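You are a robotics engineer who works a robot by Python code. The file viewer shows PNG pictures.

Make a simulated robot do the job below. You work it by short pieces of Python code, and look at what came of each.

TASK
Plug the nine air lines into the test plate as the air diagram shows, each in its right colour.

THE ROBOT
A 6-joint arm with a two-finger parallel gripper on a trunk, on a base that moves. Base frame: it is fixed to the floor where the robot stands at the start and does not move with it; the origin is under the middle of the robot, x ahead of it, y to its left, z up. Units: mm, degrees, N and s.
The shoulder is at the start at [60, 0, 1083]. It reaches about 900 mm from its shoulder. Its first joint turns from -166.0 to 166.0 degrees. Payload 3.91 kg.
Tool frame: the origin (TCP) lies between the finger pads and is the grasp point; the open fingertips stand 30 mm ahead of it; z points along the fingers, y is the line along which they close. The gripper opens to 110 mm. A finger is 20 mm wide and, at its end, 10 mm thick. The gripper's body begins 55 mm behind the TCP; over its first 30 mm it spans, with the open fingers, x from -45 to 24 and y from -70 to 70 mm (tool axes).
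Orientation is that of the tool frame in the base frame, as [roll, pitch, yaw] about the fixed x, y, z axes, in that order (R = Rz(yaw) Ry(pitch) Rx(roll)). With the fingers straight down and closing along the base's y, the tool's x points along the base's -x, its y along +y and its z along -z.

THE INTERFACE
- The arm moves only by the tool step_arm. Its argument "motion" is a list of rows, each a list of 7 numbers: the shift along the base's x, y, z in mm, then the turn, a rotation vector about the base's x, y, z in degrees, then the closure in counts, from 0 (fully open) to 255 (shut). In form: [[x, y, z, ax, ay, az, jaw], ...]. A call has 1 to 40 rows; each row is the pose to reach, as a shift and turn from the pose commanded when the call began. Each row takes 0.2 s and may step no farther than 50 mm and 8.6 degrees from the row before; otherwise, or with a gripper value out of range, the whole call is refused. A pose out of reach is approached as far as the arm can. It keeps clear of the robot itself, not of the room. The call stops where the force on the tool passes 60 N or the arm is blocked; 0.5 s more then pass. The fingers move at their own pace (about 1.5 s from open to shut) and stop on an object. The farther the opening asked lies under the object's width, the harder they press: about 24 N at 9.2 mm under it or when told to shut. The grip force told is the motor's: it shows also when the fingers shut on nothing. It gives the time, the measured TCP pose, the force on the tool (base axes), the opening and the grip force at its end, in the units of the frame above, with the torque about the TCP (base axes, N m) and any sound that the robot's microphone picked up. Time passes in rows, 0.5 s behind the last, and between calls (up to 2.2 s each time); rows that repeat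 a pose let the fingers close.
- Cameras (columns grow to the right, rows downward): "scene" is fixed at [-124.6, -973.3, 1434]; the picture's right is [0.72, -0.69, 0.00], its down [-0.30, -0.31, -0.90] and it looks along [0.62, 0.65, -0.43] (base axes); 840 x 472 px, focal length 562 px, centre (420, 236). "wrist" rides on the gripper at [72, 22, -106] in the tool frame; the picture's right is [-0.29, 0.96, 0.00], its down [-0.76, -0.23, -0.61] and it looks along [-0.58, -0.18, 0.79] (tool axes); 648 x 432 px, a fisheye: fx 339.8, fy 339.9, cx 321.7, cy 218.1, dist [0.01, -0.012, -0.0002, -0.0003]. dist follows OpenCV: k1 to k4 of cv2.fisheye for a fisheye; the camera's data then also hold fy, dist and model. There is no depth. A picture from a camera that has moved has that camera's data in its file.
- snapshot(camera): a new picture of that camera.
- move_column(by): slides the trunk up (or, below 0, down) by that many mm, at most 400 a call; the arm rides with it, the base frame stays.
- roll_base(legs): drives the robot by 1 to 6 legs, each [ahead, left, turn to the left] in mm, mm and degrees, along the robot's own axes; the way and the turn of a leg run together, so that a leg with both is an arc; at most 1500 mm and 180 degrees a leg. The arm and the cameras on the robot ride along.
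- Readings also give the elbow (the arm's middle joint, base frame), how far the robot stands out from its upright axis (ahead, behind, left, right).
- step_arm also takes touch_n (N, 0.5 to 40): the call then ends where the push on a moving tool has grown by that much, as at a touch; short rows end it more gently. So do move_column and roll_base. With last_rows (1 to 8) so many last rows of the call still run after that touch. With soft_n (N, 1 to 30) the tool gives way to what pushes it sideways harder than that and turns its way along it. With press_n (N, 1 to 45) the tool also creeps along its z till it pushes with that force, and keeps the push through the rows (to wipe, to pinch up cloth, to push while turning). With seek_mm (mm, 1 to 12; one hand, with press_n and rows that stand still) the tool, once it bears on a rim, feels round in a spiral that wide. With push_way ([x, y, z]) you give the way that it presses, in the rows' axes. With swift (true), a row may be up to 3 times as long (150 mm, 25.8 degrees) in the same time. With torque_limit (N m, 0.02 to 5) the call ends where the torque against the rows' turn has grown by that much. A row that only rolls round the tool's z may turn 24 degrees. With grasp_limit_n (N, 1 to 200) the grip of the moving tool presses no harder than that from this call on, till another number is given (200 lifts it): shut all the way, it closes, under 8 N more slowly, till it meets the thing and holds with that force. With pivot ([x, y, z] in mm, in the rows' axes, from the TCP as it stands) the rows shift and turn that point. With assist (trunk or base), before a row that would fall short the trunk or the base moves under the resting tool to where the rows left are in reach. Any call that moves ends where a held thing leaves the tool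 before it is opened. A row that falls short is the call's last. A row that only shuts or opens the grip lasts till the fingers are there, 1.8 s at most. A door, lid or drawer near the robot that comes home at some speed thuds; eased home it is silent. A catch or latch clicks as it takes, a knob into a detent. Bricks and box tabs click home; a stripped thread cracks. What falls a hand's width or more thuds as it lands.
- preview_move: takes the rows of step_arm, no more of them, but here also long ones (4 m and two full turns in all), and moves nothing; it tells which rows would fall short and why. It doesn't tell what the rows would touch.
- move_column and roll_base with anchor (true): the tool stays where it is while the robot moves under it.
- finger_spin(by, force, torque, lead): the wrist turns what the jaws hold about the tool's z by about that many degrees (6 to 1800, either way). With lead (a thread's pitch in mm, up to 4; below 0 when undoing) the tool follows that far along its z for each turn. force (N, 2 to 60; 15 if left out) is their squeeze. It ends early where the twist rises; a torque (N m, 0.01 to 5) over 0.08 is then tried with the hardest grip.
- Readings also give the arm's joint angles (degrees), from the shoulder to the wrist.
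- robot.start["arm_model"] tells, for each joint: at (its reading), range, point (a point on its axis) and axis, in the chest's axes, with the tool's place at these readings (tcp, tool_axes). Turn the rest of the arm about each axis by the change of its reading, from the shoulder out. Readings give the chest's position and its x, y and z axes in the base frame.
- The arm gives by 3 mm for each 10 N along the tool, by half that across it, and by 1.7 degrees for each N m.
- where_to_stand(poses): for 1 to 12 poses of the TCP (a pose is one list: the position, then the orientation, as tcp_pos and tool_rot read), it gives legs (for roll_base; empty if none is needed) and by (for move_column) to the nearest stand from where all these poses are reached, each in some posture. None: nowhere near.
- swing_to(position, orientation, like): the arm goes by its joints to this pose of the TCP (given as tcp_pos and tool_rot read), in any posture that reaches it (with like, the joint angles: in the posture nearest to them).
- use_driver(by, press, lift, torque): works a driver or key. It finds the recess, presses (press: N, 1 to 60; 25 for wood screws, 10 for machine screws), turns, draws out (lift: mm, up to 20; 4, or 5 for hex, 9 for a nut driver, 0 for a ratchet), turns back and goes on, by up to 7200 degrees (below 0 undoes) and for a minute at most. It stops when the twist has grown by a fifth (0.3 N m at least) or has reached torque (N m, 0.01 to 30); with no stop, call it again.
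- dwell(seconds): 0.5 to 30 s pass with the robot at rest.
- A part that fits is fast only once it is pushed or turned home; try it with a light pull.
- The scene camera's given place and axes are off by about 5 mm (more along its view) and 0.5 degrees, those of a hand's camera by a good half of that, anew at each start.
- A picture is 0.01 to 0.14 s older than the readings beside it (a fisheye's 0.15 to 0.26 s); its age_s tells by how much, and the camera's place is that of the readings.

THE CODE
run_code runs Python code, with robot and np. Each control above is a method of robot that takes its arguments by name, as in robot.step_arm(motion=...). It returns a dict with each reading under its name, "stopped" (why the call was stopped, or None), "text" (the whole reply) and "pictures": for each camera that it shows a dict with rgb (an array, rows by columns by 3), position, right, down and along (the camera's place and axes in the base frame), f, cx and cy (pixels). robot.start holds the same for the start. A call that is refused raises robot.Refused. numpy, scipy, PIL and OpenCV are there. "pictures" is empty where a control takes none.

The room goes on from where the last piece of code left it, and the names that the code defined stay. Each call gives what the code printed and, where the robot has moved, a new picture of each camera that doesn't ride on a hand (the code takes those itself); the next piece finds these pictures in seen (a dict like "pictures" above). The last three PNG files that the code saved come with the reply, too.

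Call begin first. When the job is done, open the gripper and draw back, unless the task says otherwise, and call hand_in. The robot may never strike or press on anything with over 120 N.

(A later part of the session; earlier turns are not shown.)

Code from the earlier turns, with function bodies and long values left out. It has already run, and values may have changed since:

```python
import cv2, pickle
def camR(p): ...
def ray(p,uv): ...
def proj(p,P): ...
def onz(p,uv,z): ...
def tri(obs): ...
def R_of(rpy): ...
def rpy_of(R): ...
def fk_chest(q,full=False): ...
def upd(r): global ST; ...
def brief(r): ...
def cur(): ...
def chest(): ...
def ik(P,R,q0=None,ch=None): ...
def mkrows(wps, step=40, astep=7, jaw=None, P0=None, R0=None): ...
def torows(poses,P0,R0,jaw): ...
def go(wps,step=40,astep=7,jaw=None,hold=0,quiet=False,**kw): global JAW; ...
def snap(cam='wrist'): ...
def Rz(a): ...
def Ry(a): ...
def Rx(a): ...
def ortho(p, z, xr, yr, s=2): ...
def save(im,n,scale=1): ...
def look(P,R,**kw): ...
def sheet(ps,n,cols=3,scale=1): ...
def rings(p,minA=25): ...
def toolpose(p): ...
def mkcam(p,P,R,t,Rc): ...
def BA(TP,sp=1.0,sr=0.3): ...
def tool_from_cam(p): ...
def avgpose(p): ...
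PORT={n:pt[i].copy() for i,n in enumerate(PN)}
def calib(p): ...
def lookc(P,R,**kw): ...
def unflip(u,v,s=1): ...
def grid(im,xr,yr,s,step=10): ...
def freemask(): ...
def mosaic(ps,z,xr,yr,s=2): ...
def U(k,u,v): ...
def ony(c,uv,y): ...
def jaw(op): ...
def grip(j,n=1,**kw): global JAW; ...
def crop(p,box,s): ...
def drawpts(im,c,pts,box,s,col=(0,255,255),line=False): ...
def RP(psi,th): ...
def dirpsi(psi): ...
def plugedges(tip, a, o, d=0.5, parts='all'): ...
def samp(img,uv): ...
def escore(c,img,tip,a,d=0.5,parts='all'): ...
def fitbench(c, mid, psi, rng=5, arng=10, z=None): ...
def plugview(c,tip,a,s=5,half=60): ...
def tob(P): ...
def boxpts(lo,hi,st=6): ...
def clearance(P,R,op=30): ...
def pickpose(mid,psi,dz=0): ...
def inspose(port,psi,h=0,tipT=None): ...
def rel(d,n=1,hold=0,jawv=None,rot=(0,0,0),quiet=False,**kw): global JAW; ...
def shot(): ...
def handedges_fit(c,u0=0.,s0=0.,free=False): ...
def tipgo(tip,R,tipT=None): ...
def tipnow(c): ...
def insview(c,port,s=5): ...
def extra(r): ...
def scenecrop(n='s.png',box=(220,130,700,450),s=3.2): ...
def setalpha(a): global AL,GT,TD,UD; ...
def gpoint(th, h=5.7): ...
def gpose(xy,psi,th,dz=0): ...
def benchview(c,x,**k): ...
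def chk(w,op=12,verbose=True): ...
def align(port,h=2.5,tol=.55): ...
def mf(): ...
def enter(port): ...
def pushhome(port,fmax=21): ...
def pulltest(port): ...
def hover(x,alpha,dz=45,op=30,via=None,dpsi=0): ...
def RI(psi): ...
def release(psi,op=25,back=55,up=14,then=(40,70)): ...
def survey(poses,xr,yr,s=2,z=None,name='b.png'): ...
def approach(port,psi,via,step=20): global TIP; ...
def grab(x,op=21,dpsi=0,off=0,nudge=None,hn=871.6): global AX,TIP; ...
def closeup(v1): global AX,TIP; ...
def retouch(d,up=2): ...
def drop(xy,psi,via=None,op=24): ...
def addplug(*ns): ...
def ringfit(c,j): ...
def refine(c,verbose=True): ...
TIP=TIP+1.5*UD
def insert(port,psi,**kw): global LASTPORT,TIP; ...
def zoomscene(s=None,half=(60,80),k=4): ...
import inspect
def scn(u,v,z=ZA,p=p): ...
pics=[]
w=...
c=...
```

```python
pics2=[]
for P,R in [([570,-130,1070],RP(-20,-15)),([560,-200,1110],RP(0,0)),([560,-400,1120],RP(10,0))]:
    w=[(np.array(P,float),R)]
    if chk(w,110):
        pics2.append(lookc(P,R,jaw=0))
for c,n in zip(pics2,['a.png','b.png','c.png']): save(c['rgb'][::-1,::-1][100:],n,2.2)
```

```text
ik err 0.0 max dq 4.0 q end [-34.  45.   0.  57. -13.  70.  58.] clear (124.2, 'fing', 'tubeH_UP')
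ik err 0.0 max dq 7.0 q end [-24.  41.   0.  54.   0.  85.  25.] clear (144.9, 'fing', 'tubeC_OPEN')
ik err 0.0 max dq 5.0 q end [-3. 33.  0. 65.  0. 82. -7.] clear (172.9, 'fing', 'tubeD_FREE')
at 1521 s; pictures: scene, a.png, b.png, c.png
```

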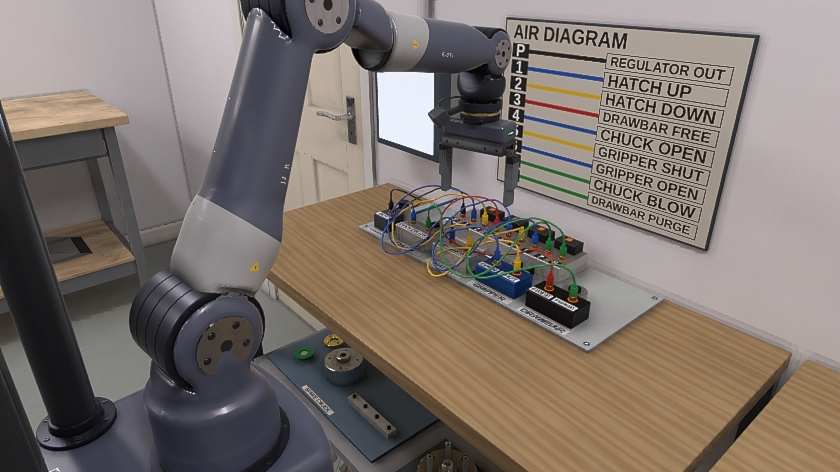

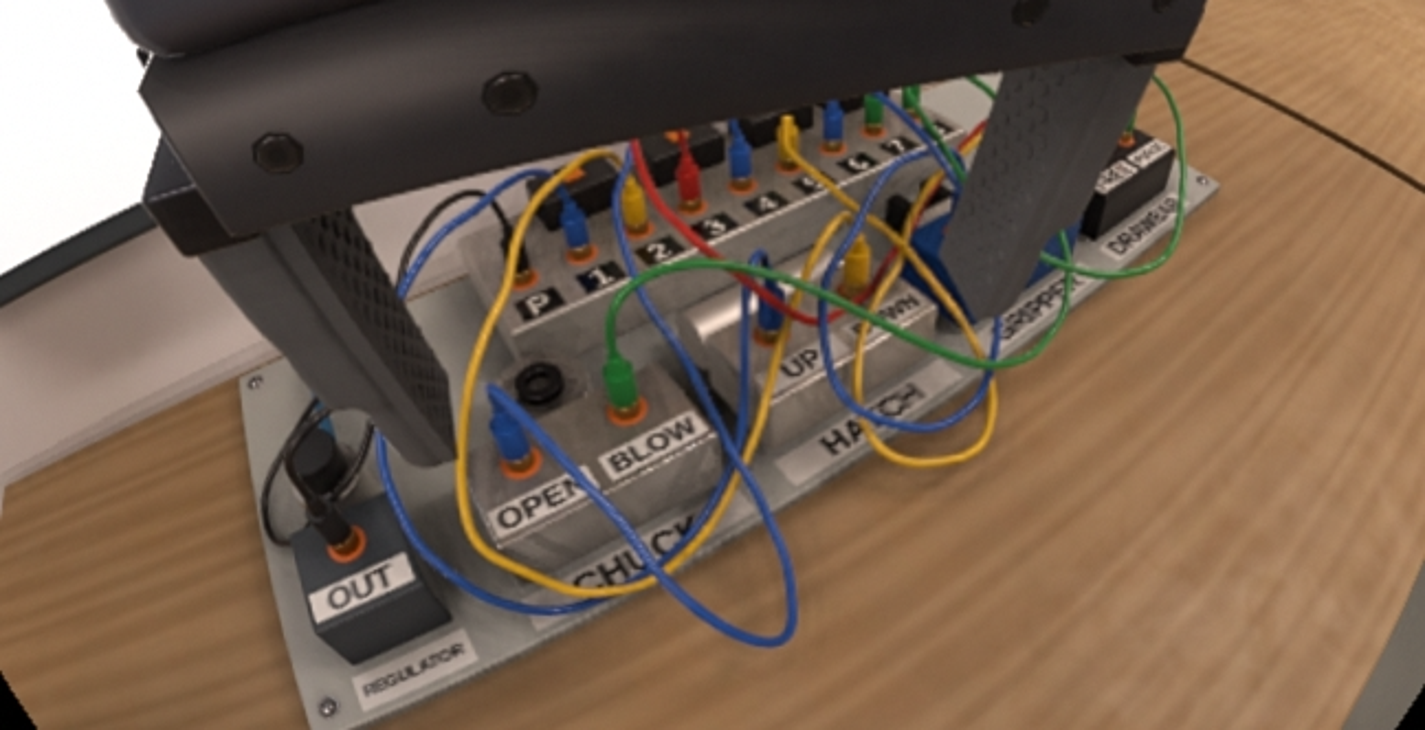

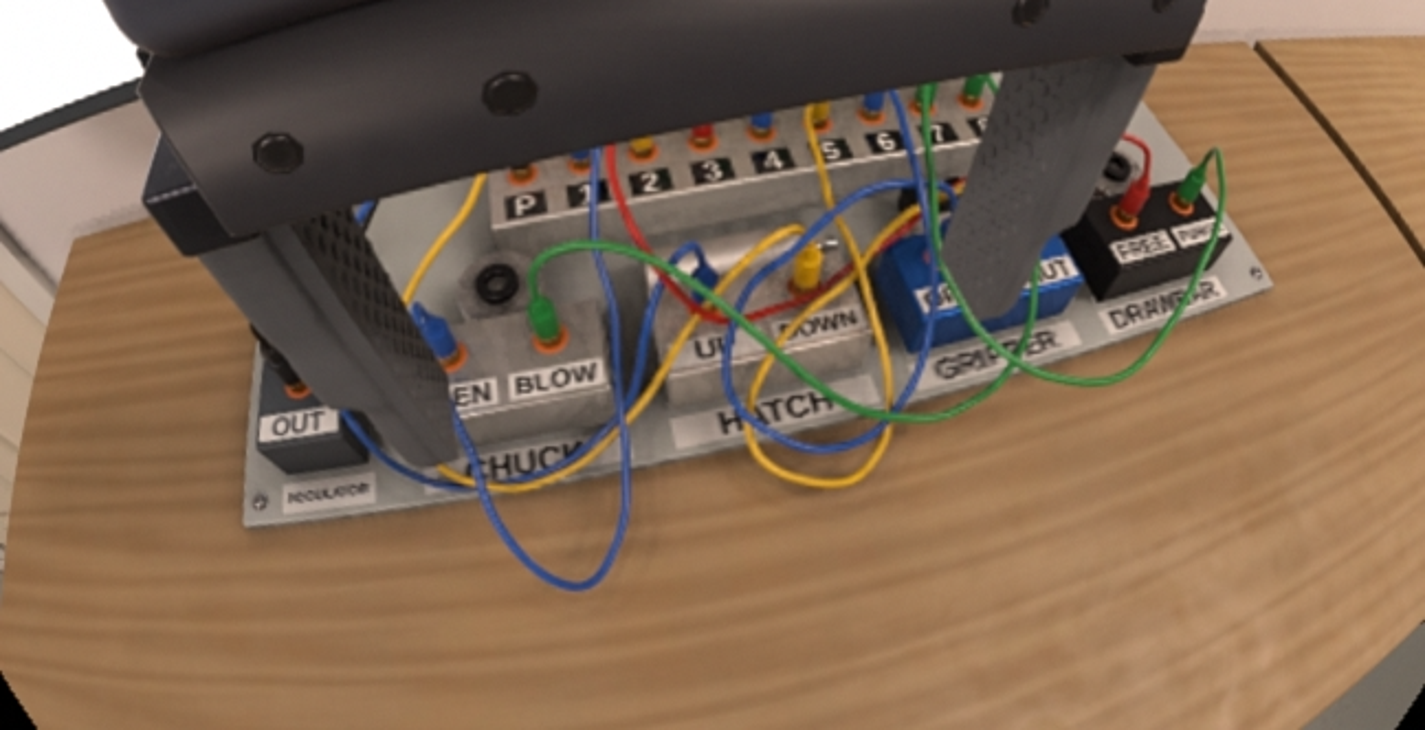

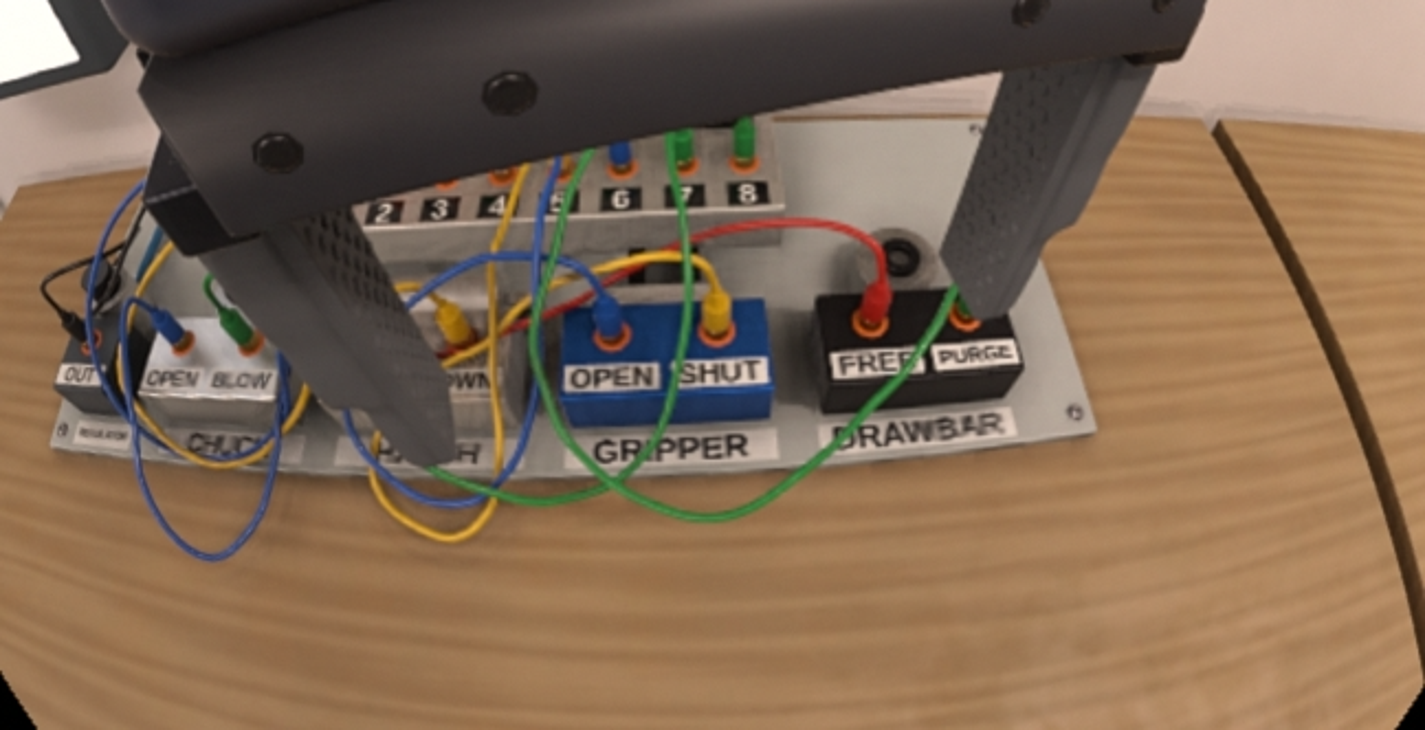

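```python
print(PORT['5'],{k:v.round(0) for k,v in PORT.items()})
pics3=[]
for P,R in [([790,-400,1075],RP(55,-8)),([770,-300,1075],RP(-20,-5))]:
    w=[(np.array([700,-400,1120.]),RP(20,-5)),(np.array(P,float),R)]
    if chk(w,110):
        go(w[:1],step=30,quiet=True)
        pics3.append(refine(lookc(P,R,jaw=0),False))
ims=[]
for c in pics3:
    uv=np.ravel(proj(c,np.array([PORT['5']+[-10,0,35]])))[:2];print(uv)
    u,v=int(uv[0]),int(uv[1]);ims.append(cv2.resize(c['rgb'][max(0,v-80):max(0,v-80)+160,max(0,u-80):max(0,u-80)+160][::-1,::-1],(720,720),interpolation=cv2.INTER_CUBIC))
save(np.hstack(ims),'a.png')
```

```text
[ 793.46 -334.22  903.91] {'P': array([ 804., -154.,  904.]), '1': array([ 802., -190.,  904.]), '2': array([ 800., -226.,  904.]), '3': array([ 798., -262.,  904.]), '4': array([ 796., -298.,  904.]), '5': array([ 793., -334.,  904.]), '6': array([ 791., -370.,  904.]), '7': array([ 789., -406.,  904.]), '8': array([ 787., -442.,  904.]), 'OUT': array([697., -17., 904.]), 'C_OPEN': array([ 693., -101.,  904.]), 'C_BLOW': array([ 690., -153.,  904.]), 'H_UP': array([ 685., -231.,  904.]), 'H_DOWN': array([ 682., -283.,  904.]), 'G_OPEN': array([ 678., -360.,  904.]), 'G_SHUT': array([ 675., -413.,  904.]), 'D_FREE': array([ 670., -490.,  904.]), 'D_PURGE': array([ 667., -542.,  904.])}
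ik err 28.1 max dq 11.0 q end [ -0.  73.   0.   2.   7.  94. -53.] clear (10.7, 'body', 'board')
ik err 23.5 max dq 11.0 q end [-11.  73.   0.   2.  -3.  96.  30.] clear (56.9, 'body', 'board')
Traceback (most recent call last):
  File "code130", line 12, in <module>
    save(np.hstack(ims),'a.png')
         ~~~~~~~~~^^^^^
ValueError: need at least one array to concatenate
at 1521 s; pictures: none, as the robot has not moved
```

```python
pics3=[]
for P,R in [([735,-420,1065],RP(60,-22)),([720,-290,1070],RP(-35,-20))]:
    w=[(np.array([660,-380,1120.]),RP(15,-10)),(np.array(P,float),R)]
    if chk(w,110):
        go(w[:1],step=30,quiet=True)
        pics3.append(refine(lookc(P,R,jaw=0),False))
ims=[]
for c in pics3:
    uv=np.ravel(proj(c,np.array([PORT['5']+[-10,0,35]])))[:2];print(uv)
    u,v=int(uv[0]),int(uv[1]);ims.append(cv2.resize(c['rgb'][max(0,v-80):max(0,v-80)+160,max(0,u-80):max(0,u-80)+160][::-1,::-1],(720,720),interpolation=cv2.INTER_CUBIC))
if ims: save(np.hstack(ims),'a.png')
```

```text
ik err 0.0 max dq 7.0 q end [  5.  60.   0.  30.  20.  81. -67.] clear (71.4, 'body', 'board')
ik err 0.0 max dq 7.0 q end [-16.  58.   0.  34. -16.  76.  54.] clear (83.9, 'body', 'board')
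[333.15 138.3 ]
[332.87 125.84]
at 1530 s; pictures: scene, a.png
```

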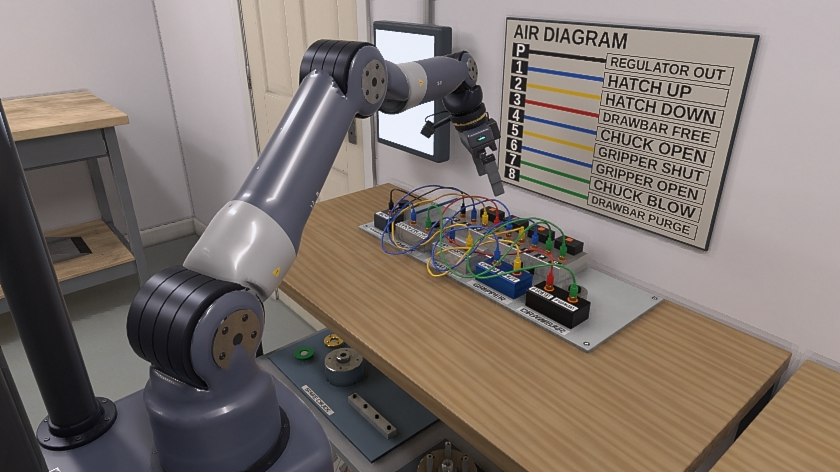

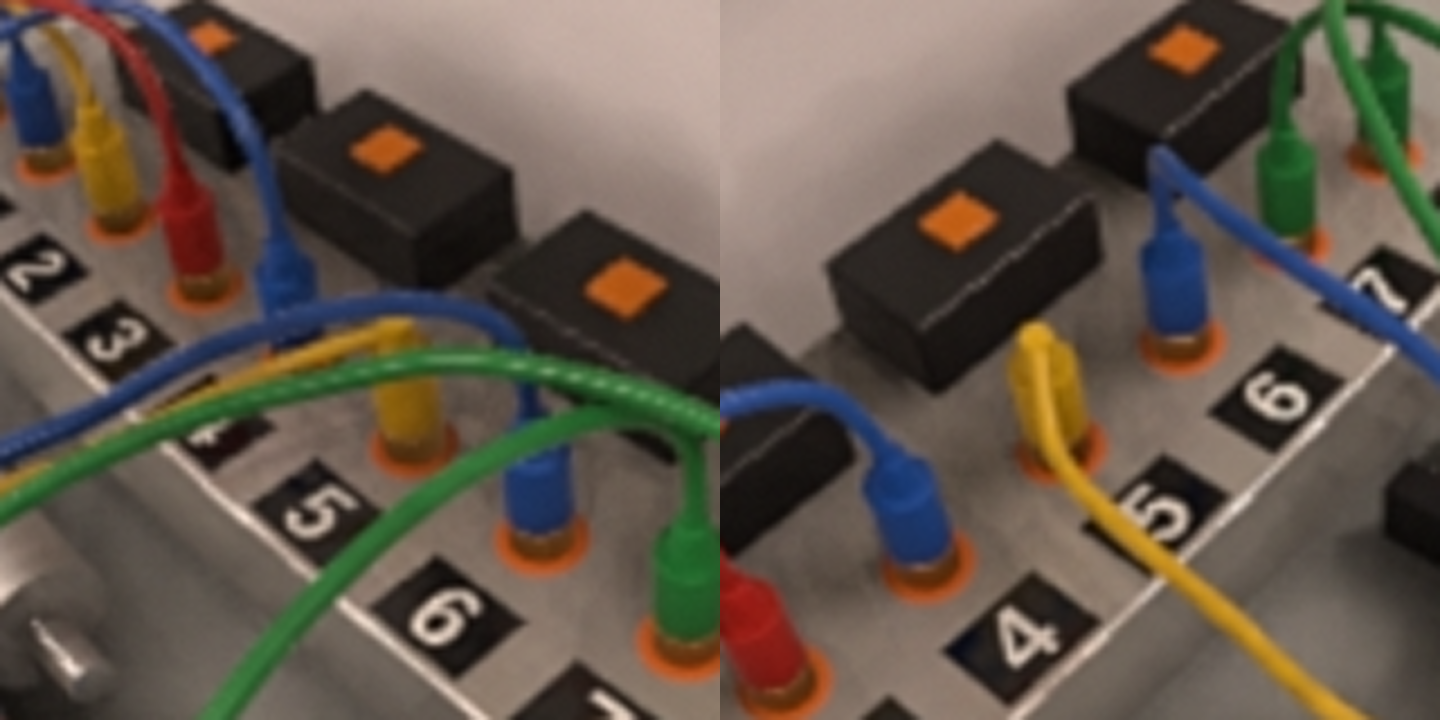

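```python
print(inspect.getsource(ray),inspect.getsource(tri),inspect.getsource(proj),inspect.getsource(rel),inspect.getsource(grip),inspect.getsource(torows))
def cp(u0,v0,X,Y): return (u0+159.5-X/4.5, v0+159.5-Y/4.5)
A1=[cp(253,58,*q) for q in [(400,328),(350,338),(300,355),(250,375),(200,398),(150,418),(20,478)]]
A2=[cp(252,45,*q) for q in [(315,335),(320,380),(324,420),(338,460),(370,497),(420,548),(500,625),(600,710)]]
from scipy.interpolate import interp1d
f1=interp1d(np.arange(len(A1)),np.array(A1),axis=0)
def rr(c,uv):
    r=ray(c,*uv) if len(inspect.signature(ray).parameters)>2 else ray(c,uv)
    return r
print(rr(pics3[0],A1[0]))
```

```text
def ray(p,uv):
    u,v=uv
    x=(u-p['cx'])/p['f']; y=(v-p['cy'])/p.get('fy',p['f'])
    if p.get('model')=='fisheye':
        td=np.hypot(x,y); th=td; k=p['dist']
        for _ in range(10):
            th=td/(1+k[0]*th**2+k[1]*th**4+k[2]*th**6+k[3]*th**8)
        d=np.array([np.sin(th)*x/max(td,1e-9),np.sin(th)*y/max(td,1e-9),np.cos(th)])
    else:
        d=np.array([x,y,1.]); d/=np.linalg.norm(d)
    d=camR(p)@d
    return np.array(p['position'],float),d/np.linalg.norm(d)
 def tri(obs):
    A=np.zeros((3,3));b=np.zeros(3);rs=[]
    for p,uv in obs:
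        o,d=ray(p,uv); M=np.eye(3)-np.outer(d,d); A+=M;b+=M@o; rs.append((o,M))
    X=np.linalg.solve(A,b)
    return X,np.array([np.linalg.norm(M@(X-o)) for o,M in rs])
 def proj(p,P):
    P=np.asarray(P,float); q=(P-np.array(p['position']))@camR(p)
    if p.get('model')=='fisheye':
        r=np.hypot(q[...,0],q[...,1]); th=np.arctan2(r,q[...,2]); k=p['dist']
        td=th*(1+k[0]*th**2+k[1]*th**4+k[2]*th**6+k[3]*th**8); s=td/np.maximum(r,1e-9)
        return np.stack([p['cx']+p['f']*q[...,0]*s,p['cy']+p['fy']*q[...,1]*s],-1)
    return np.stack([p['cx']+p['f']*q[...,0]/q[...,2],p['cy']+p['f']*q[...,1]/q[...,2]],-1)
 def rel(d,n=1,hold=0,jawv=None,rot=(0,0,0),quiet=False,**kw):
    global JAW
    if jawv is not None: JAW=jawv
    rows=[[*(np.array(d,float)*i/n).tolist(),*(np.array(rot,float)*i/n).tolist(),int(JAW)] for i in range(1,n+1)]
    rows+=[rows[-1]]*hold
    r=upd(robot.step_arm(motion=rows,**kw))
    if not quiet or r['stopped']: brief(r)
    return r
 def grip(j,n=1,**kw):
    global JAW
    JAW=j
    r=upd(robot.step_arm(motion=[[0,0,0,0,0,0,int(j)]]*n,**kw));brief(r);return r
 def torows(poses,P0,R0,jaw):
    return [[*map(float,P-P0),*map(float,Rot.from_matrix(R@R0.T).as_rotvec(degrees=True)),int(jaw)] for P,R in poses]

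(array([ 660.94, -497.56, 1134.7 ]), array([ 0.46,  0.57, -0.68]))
at 1530 s; pictures: none, as the robot has not moved
```

```python
pts=[]
for uv in A2:
    best=min(((tri([(pics3[0],f1(t)),(pics3[1],uv)]),t) for t in np.linspace(0,len(A1)-1,241)),key=lambda z:z[0][1].sum())
    print(best[0][0].round(1),best[0][1].round(2),round(best[1],2));pts.append(best[0][0])
print(PORT['5'])
```

```text
[ 792.4 -333.8  938.7] [0. 0.] 0.2
[ 785.7 -327.2  936.9] [0.01 0.01] 1.18
[ 780.6 -322.   934.4] [0.02 0.02] 1.9
[ 773.8 -317.7  932.6] [0.01 0.01] 2.7
[ 764.2 -314.9  932.5] [0. 0.] 3.65
[ 750.6 -311.3  933.1] [0.11 0.11] 5.0
[ 730.9 -306.8  933.4] [0.12 0.12] 5.75
[ 717.5 -305.   931.1] [7.35 7.35] 6.0
[ 793.46 -334.22  903.91]
at 1530 s; pictures: none, as the robot has not moved
```

```python
w=[([620,-360,1140],RP(0,-10)),([420,-430,1150],RP(0,0))]
if chk(w,110): go(w,step=30,astep=6,hold=2,jaw=0)
r=upd(robot.dwell(seconds=5));print(r['text'][:260])
scenecrop(box=(340,0,780,370),s=3.2);
```

```text
ik err 0.0 max dq 7.0 q end [ 0. 10.  0. 90.  0. 80. -0.] clear (108.7, 'fing', 'tubeH_DOWN')
t 1533.4 tcp [420.9, -431.3, 1152.7] [179.7, -0.4, -179.8] F [0.1, 0.0, -0.6] T [-0.01, 0.0, 0.0] open 110.2 gf 0.1 q [0.7, 10.3, 0.0, 89.9, 0.2, 80.1, -0.8]  
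time: 1538.4
tcp_pos: [421.1, -431.2, 1152.8]
tool_rot: [179.7, -0.4, -179.8]
contact_force: [-0.5, 0.8, 0.4]
mean force: [-0.06, -0.02, 0.06]
ft_torque: [0.01, -0.01, 0.01]
opening: 110.2
grasp_force: 0.1
joint angles: [0.7, 10.4, 0.0, 89.8, 0.2, 80.2, -0.8]
at 1538 s; pictures: scene, s.png
```

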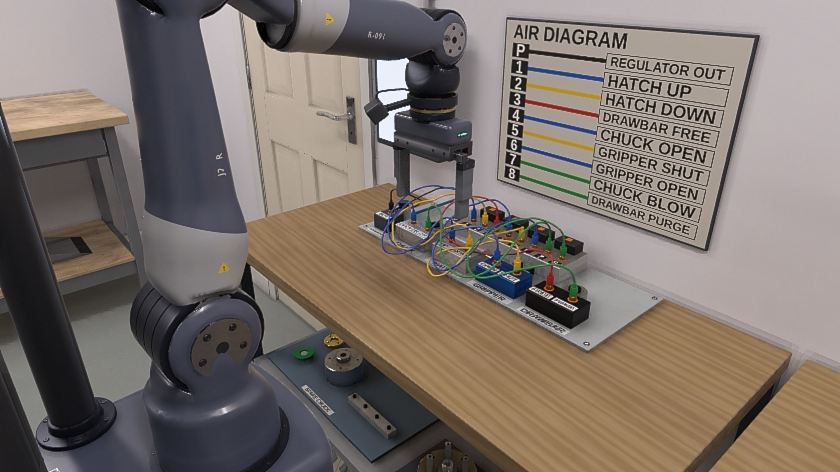

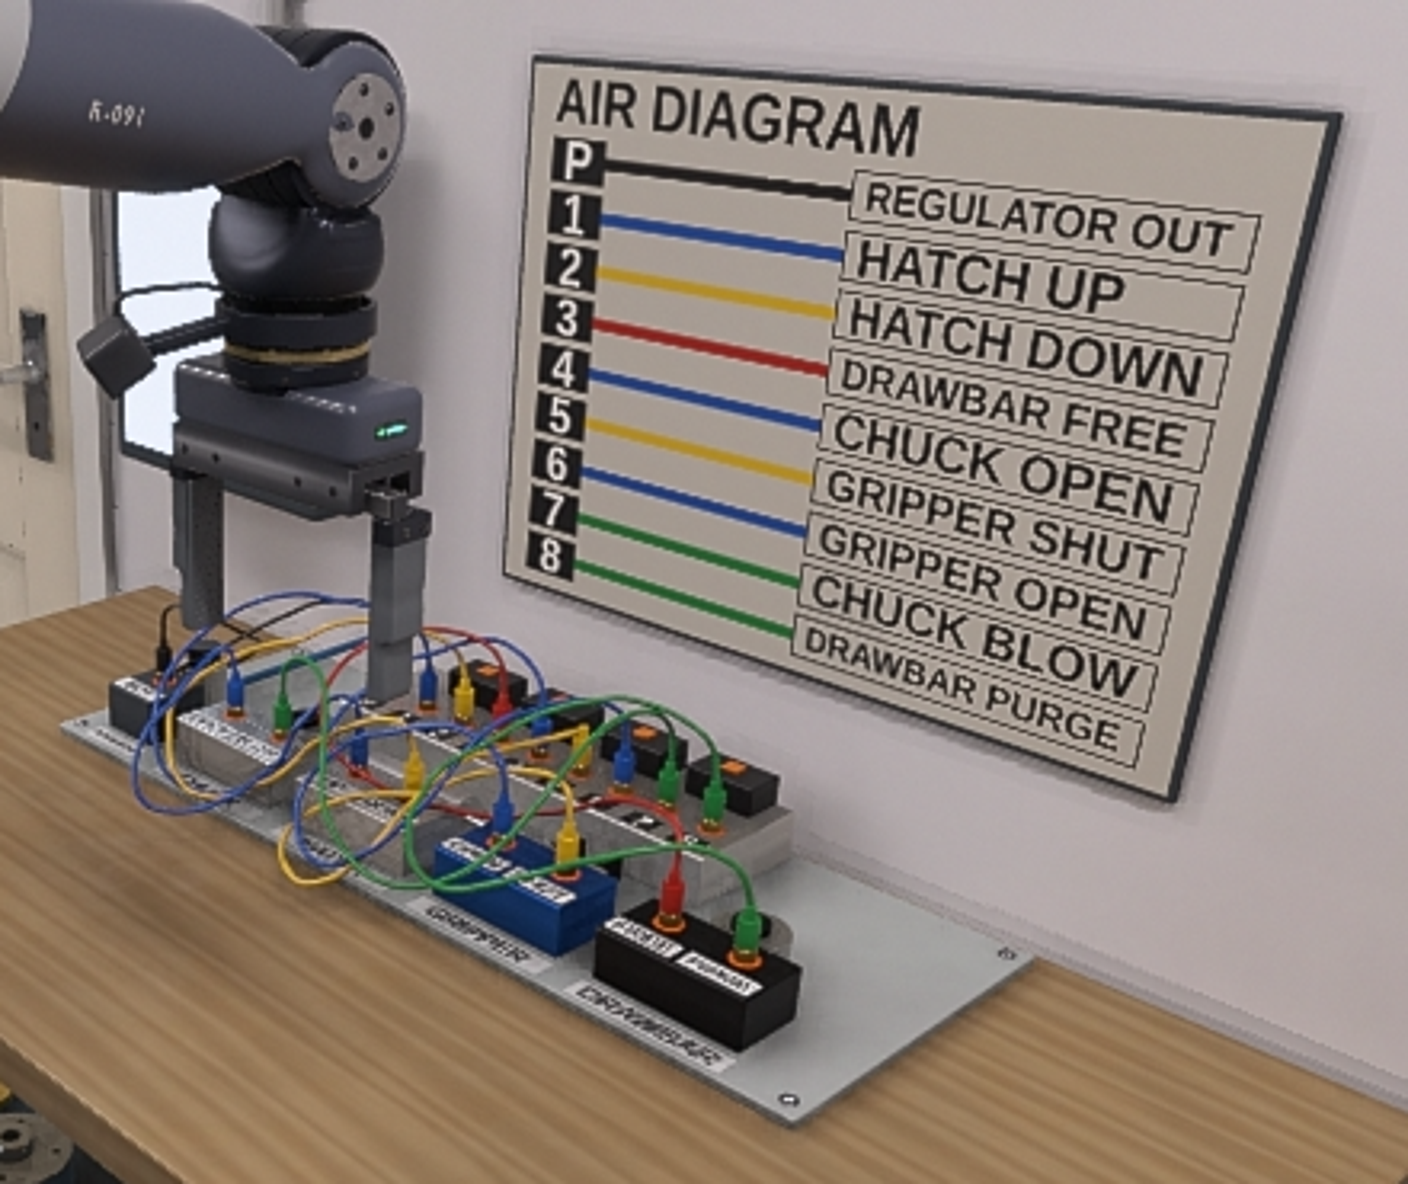

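Request:
hand_in()

```text
Handed in.
```

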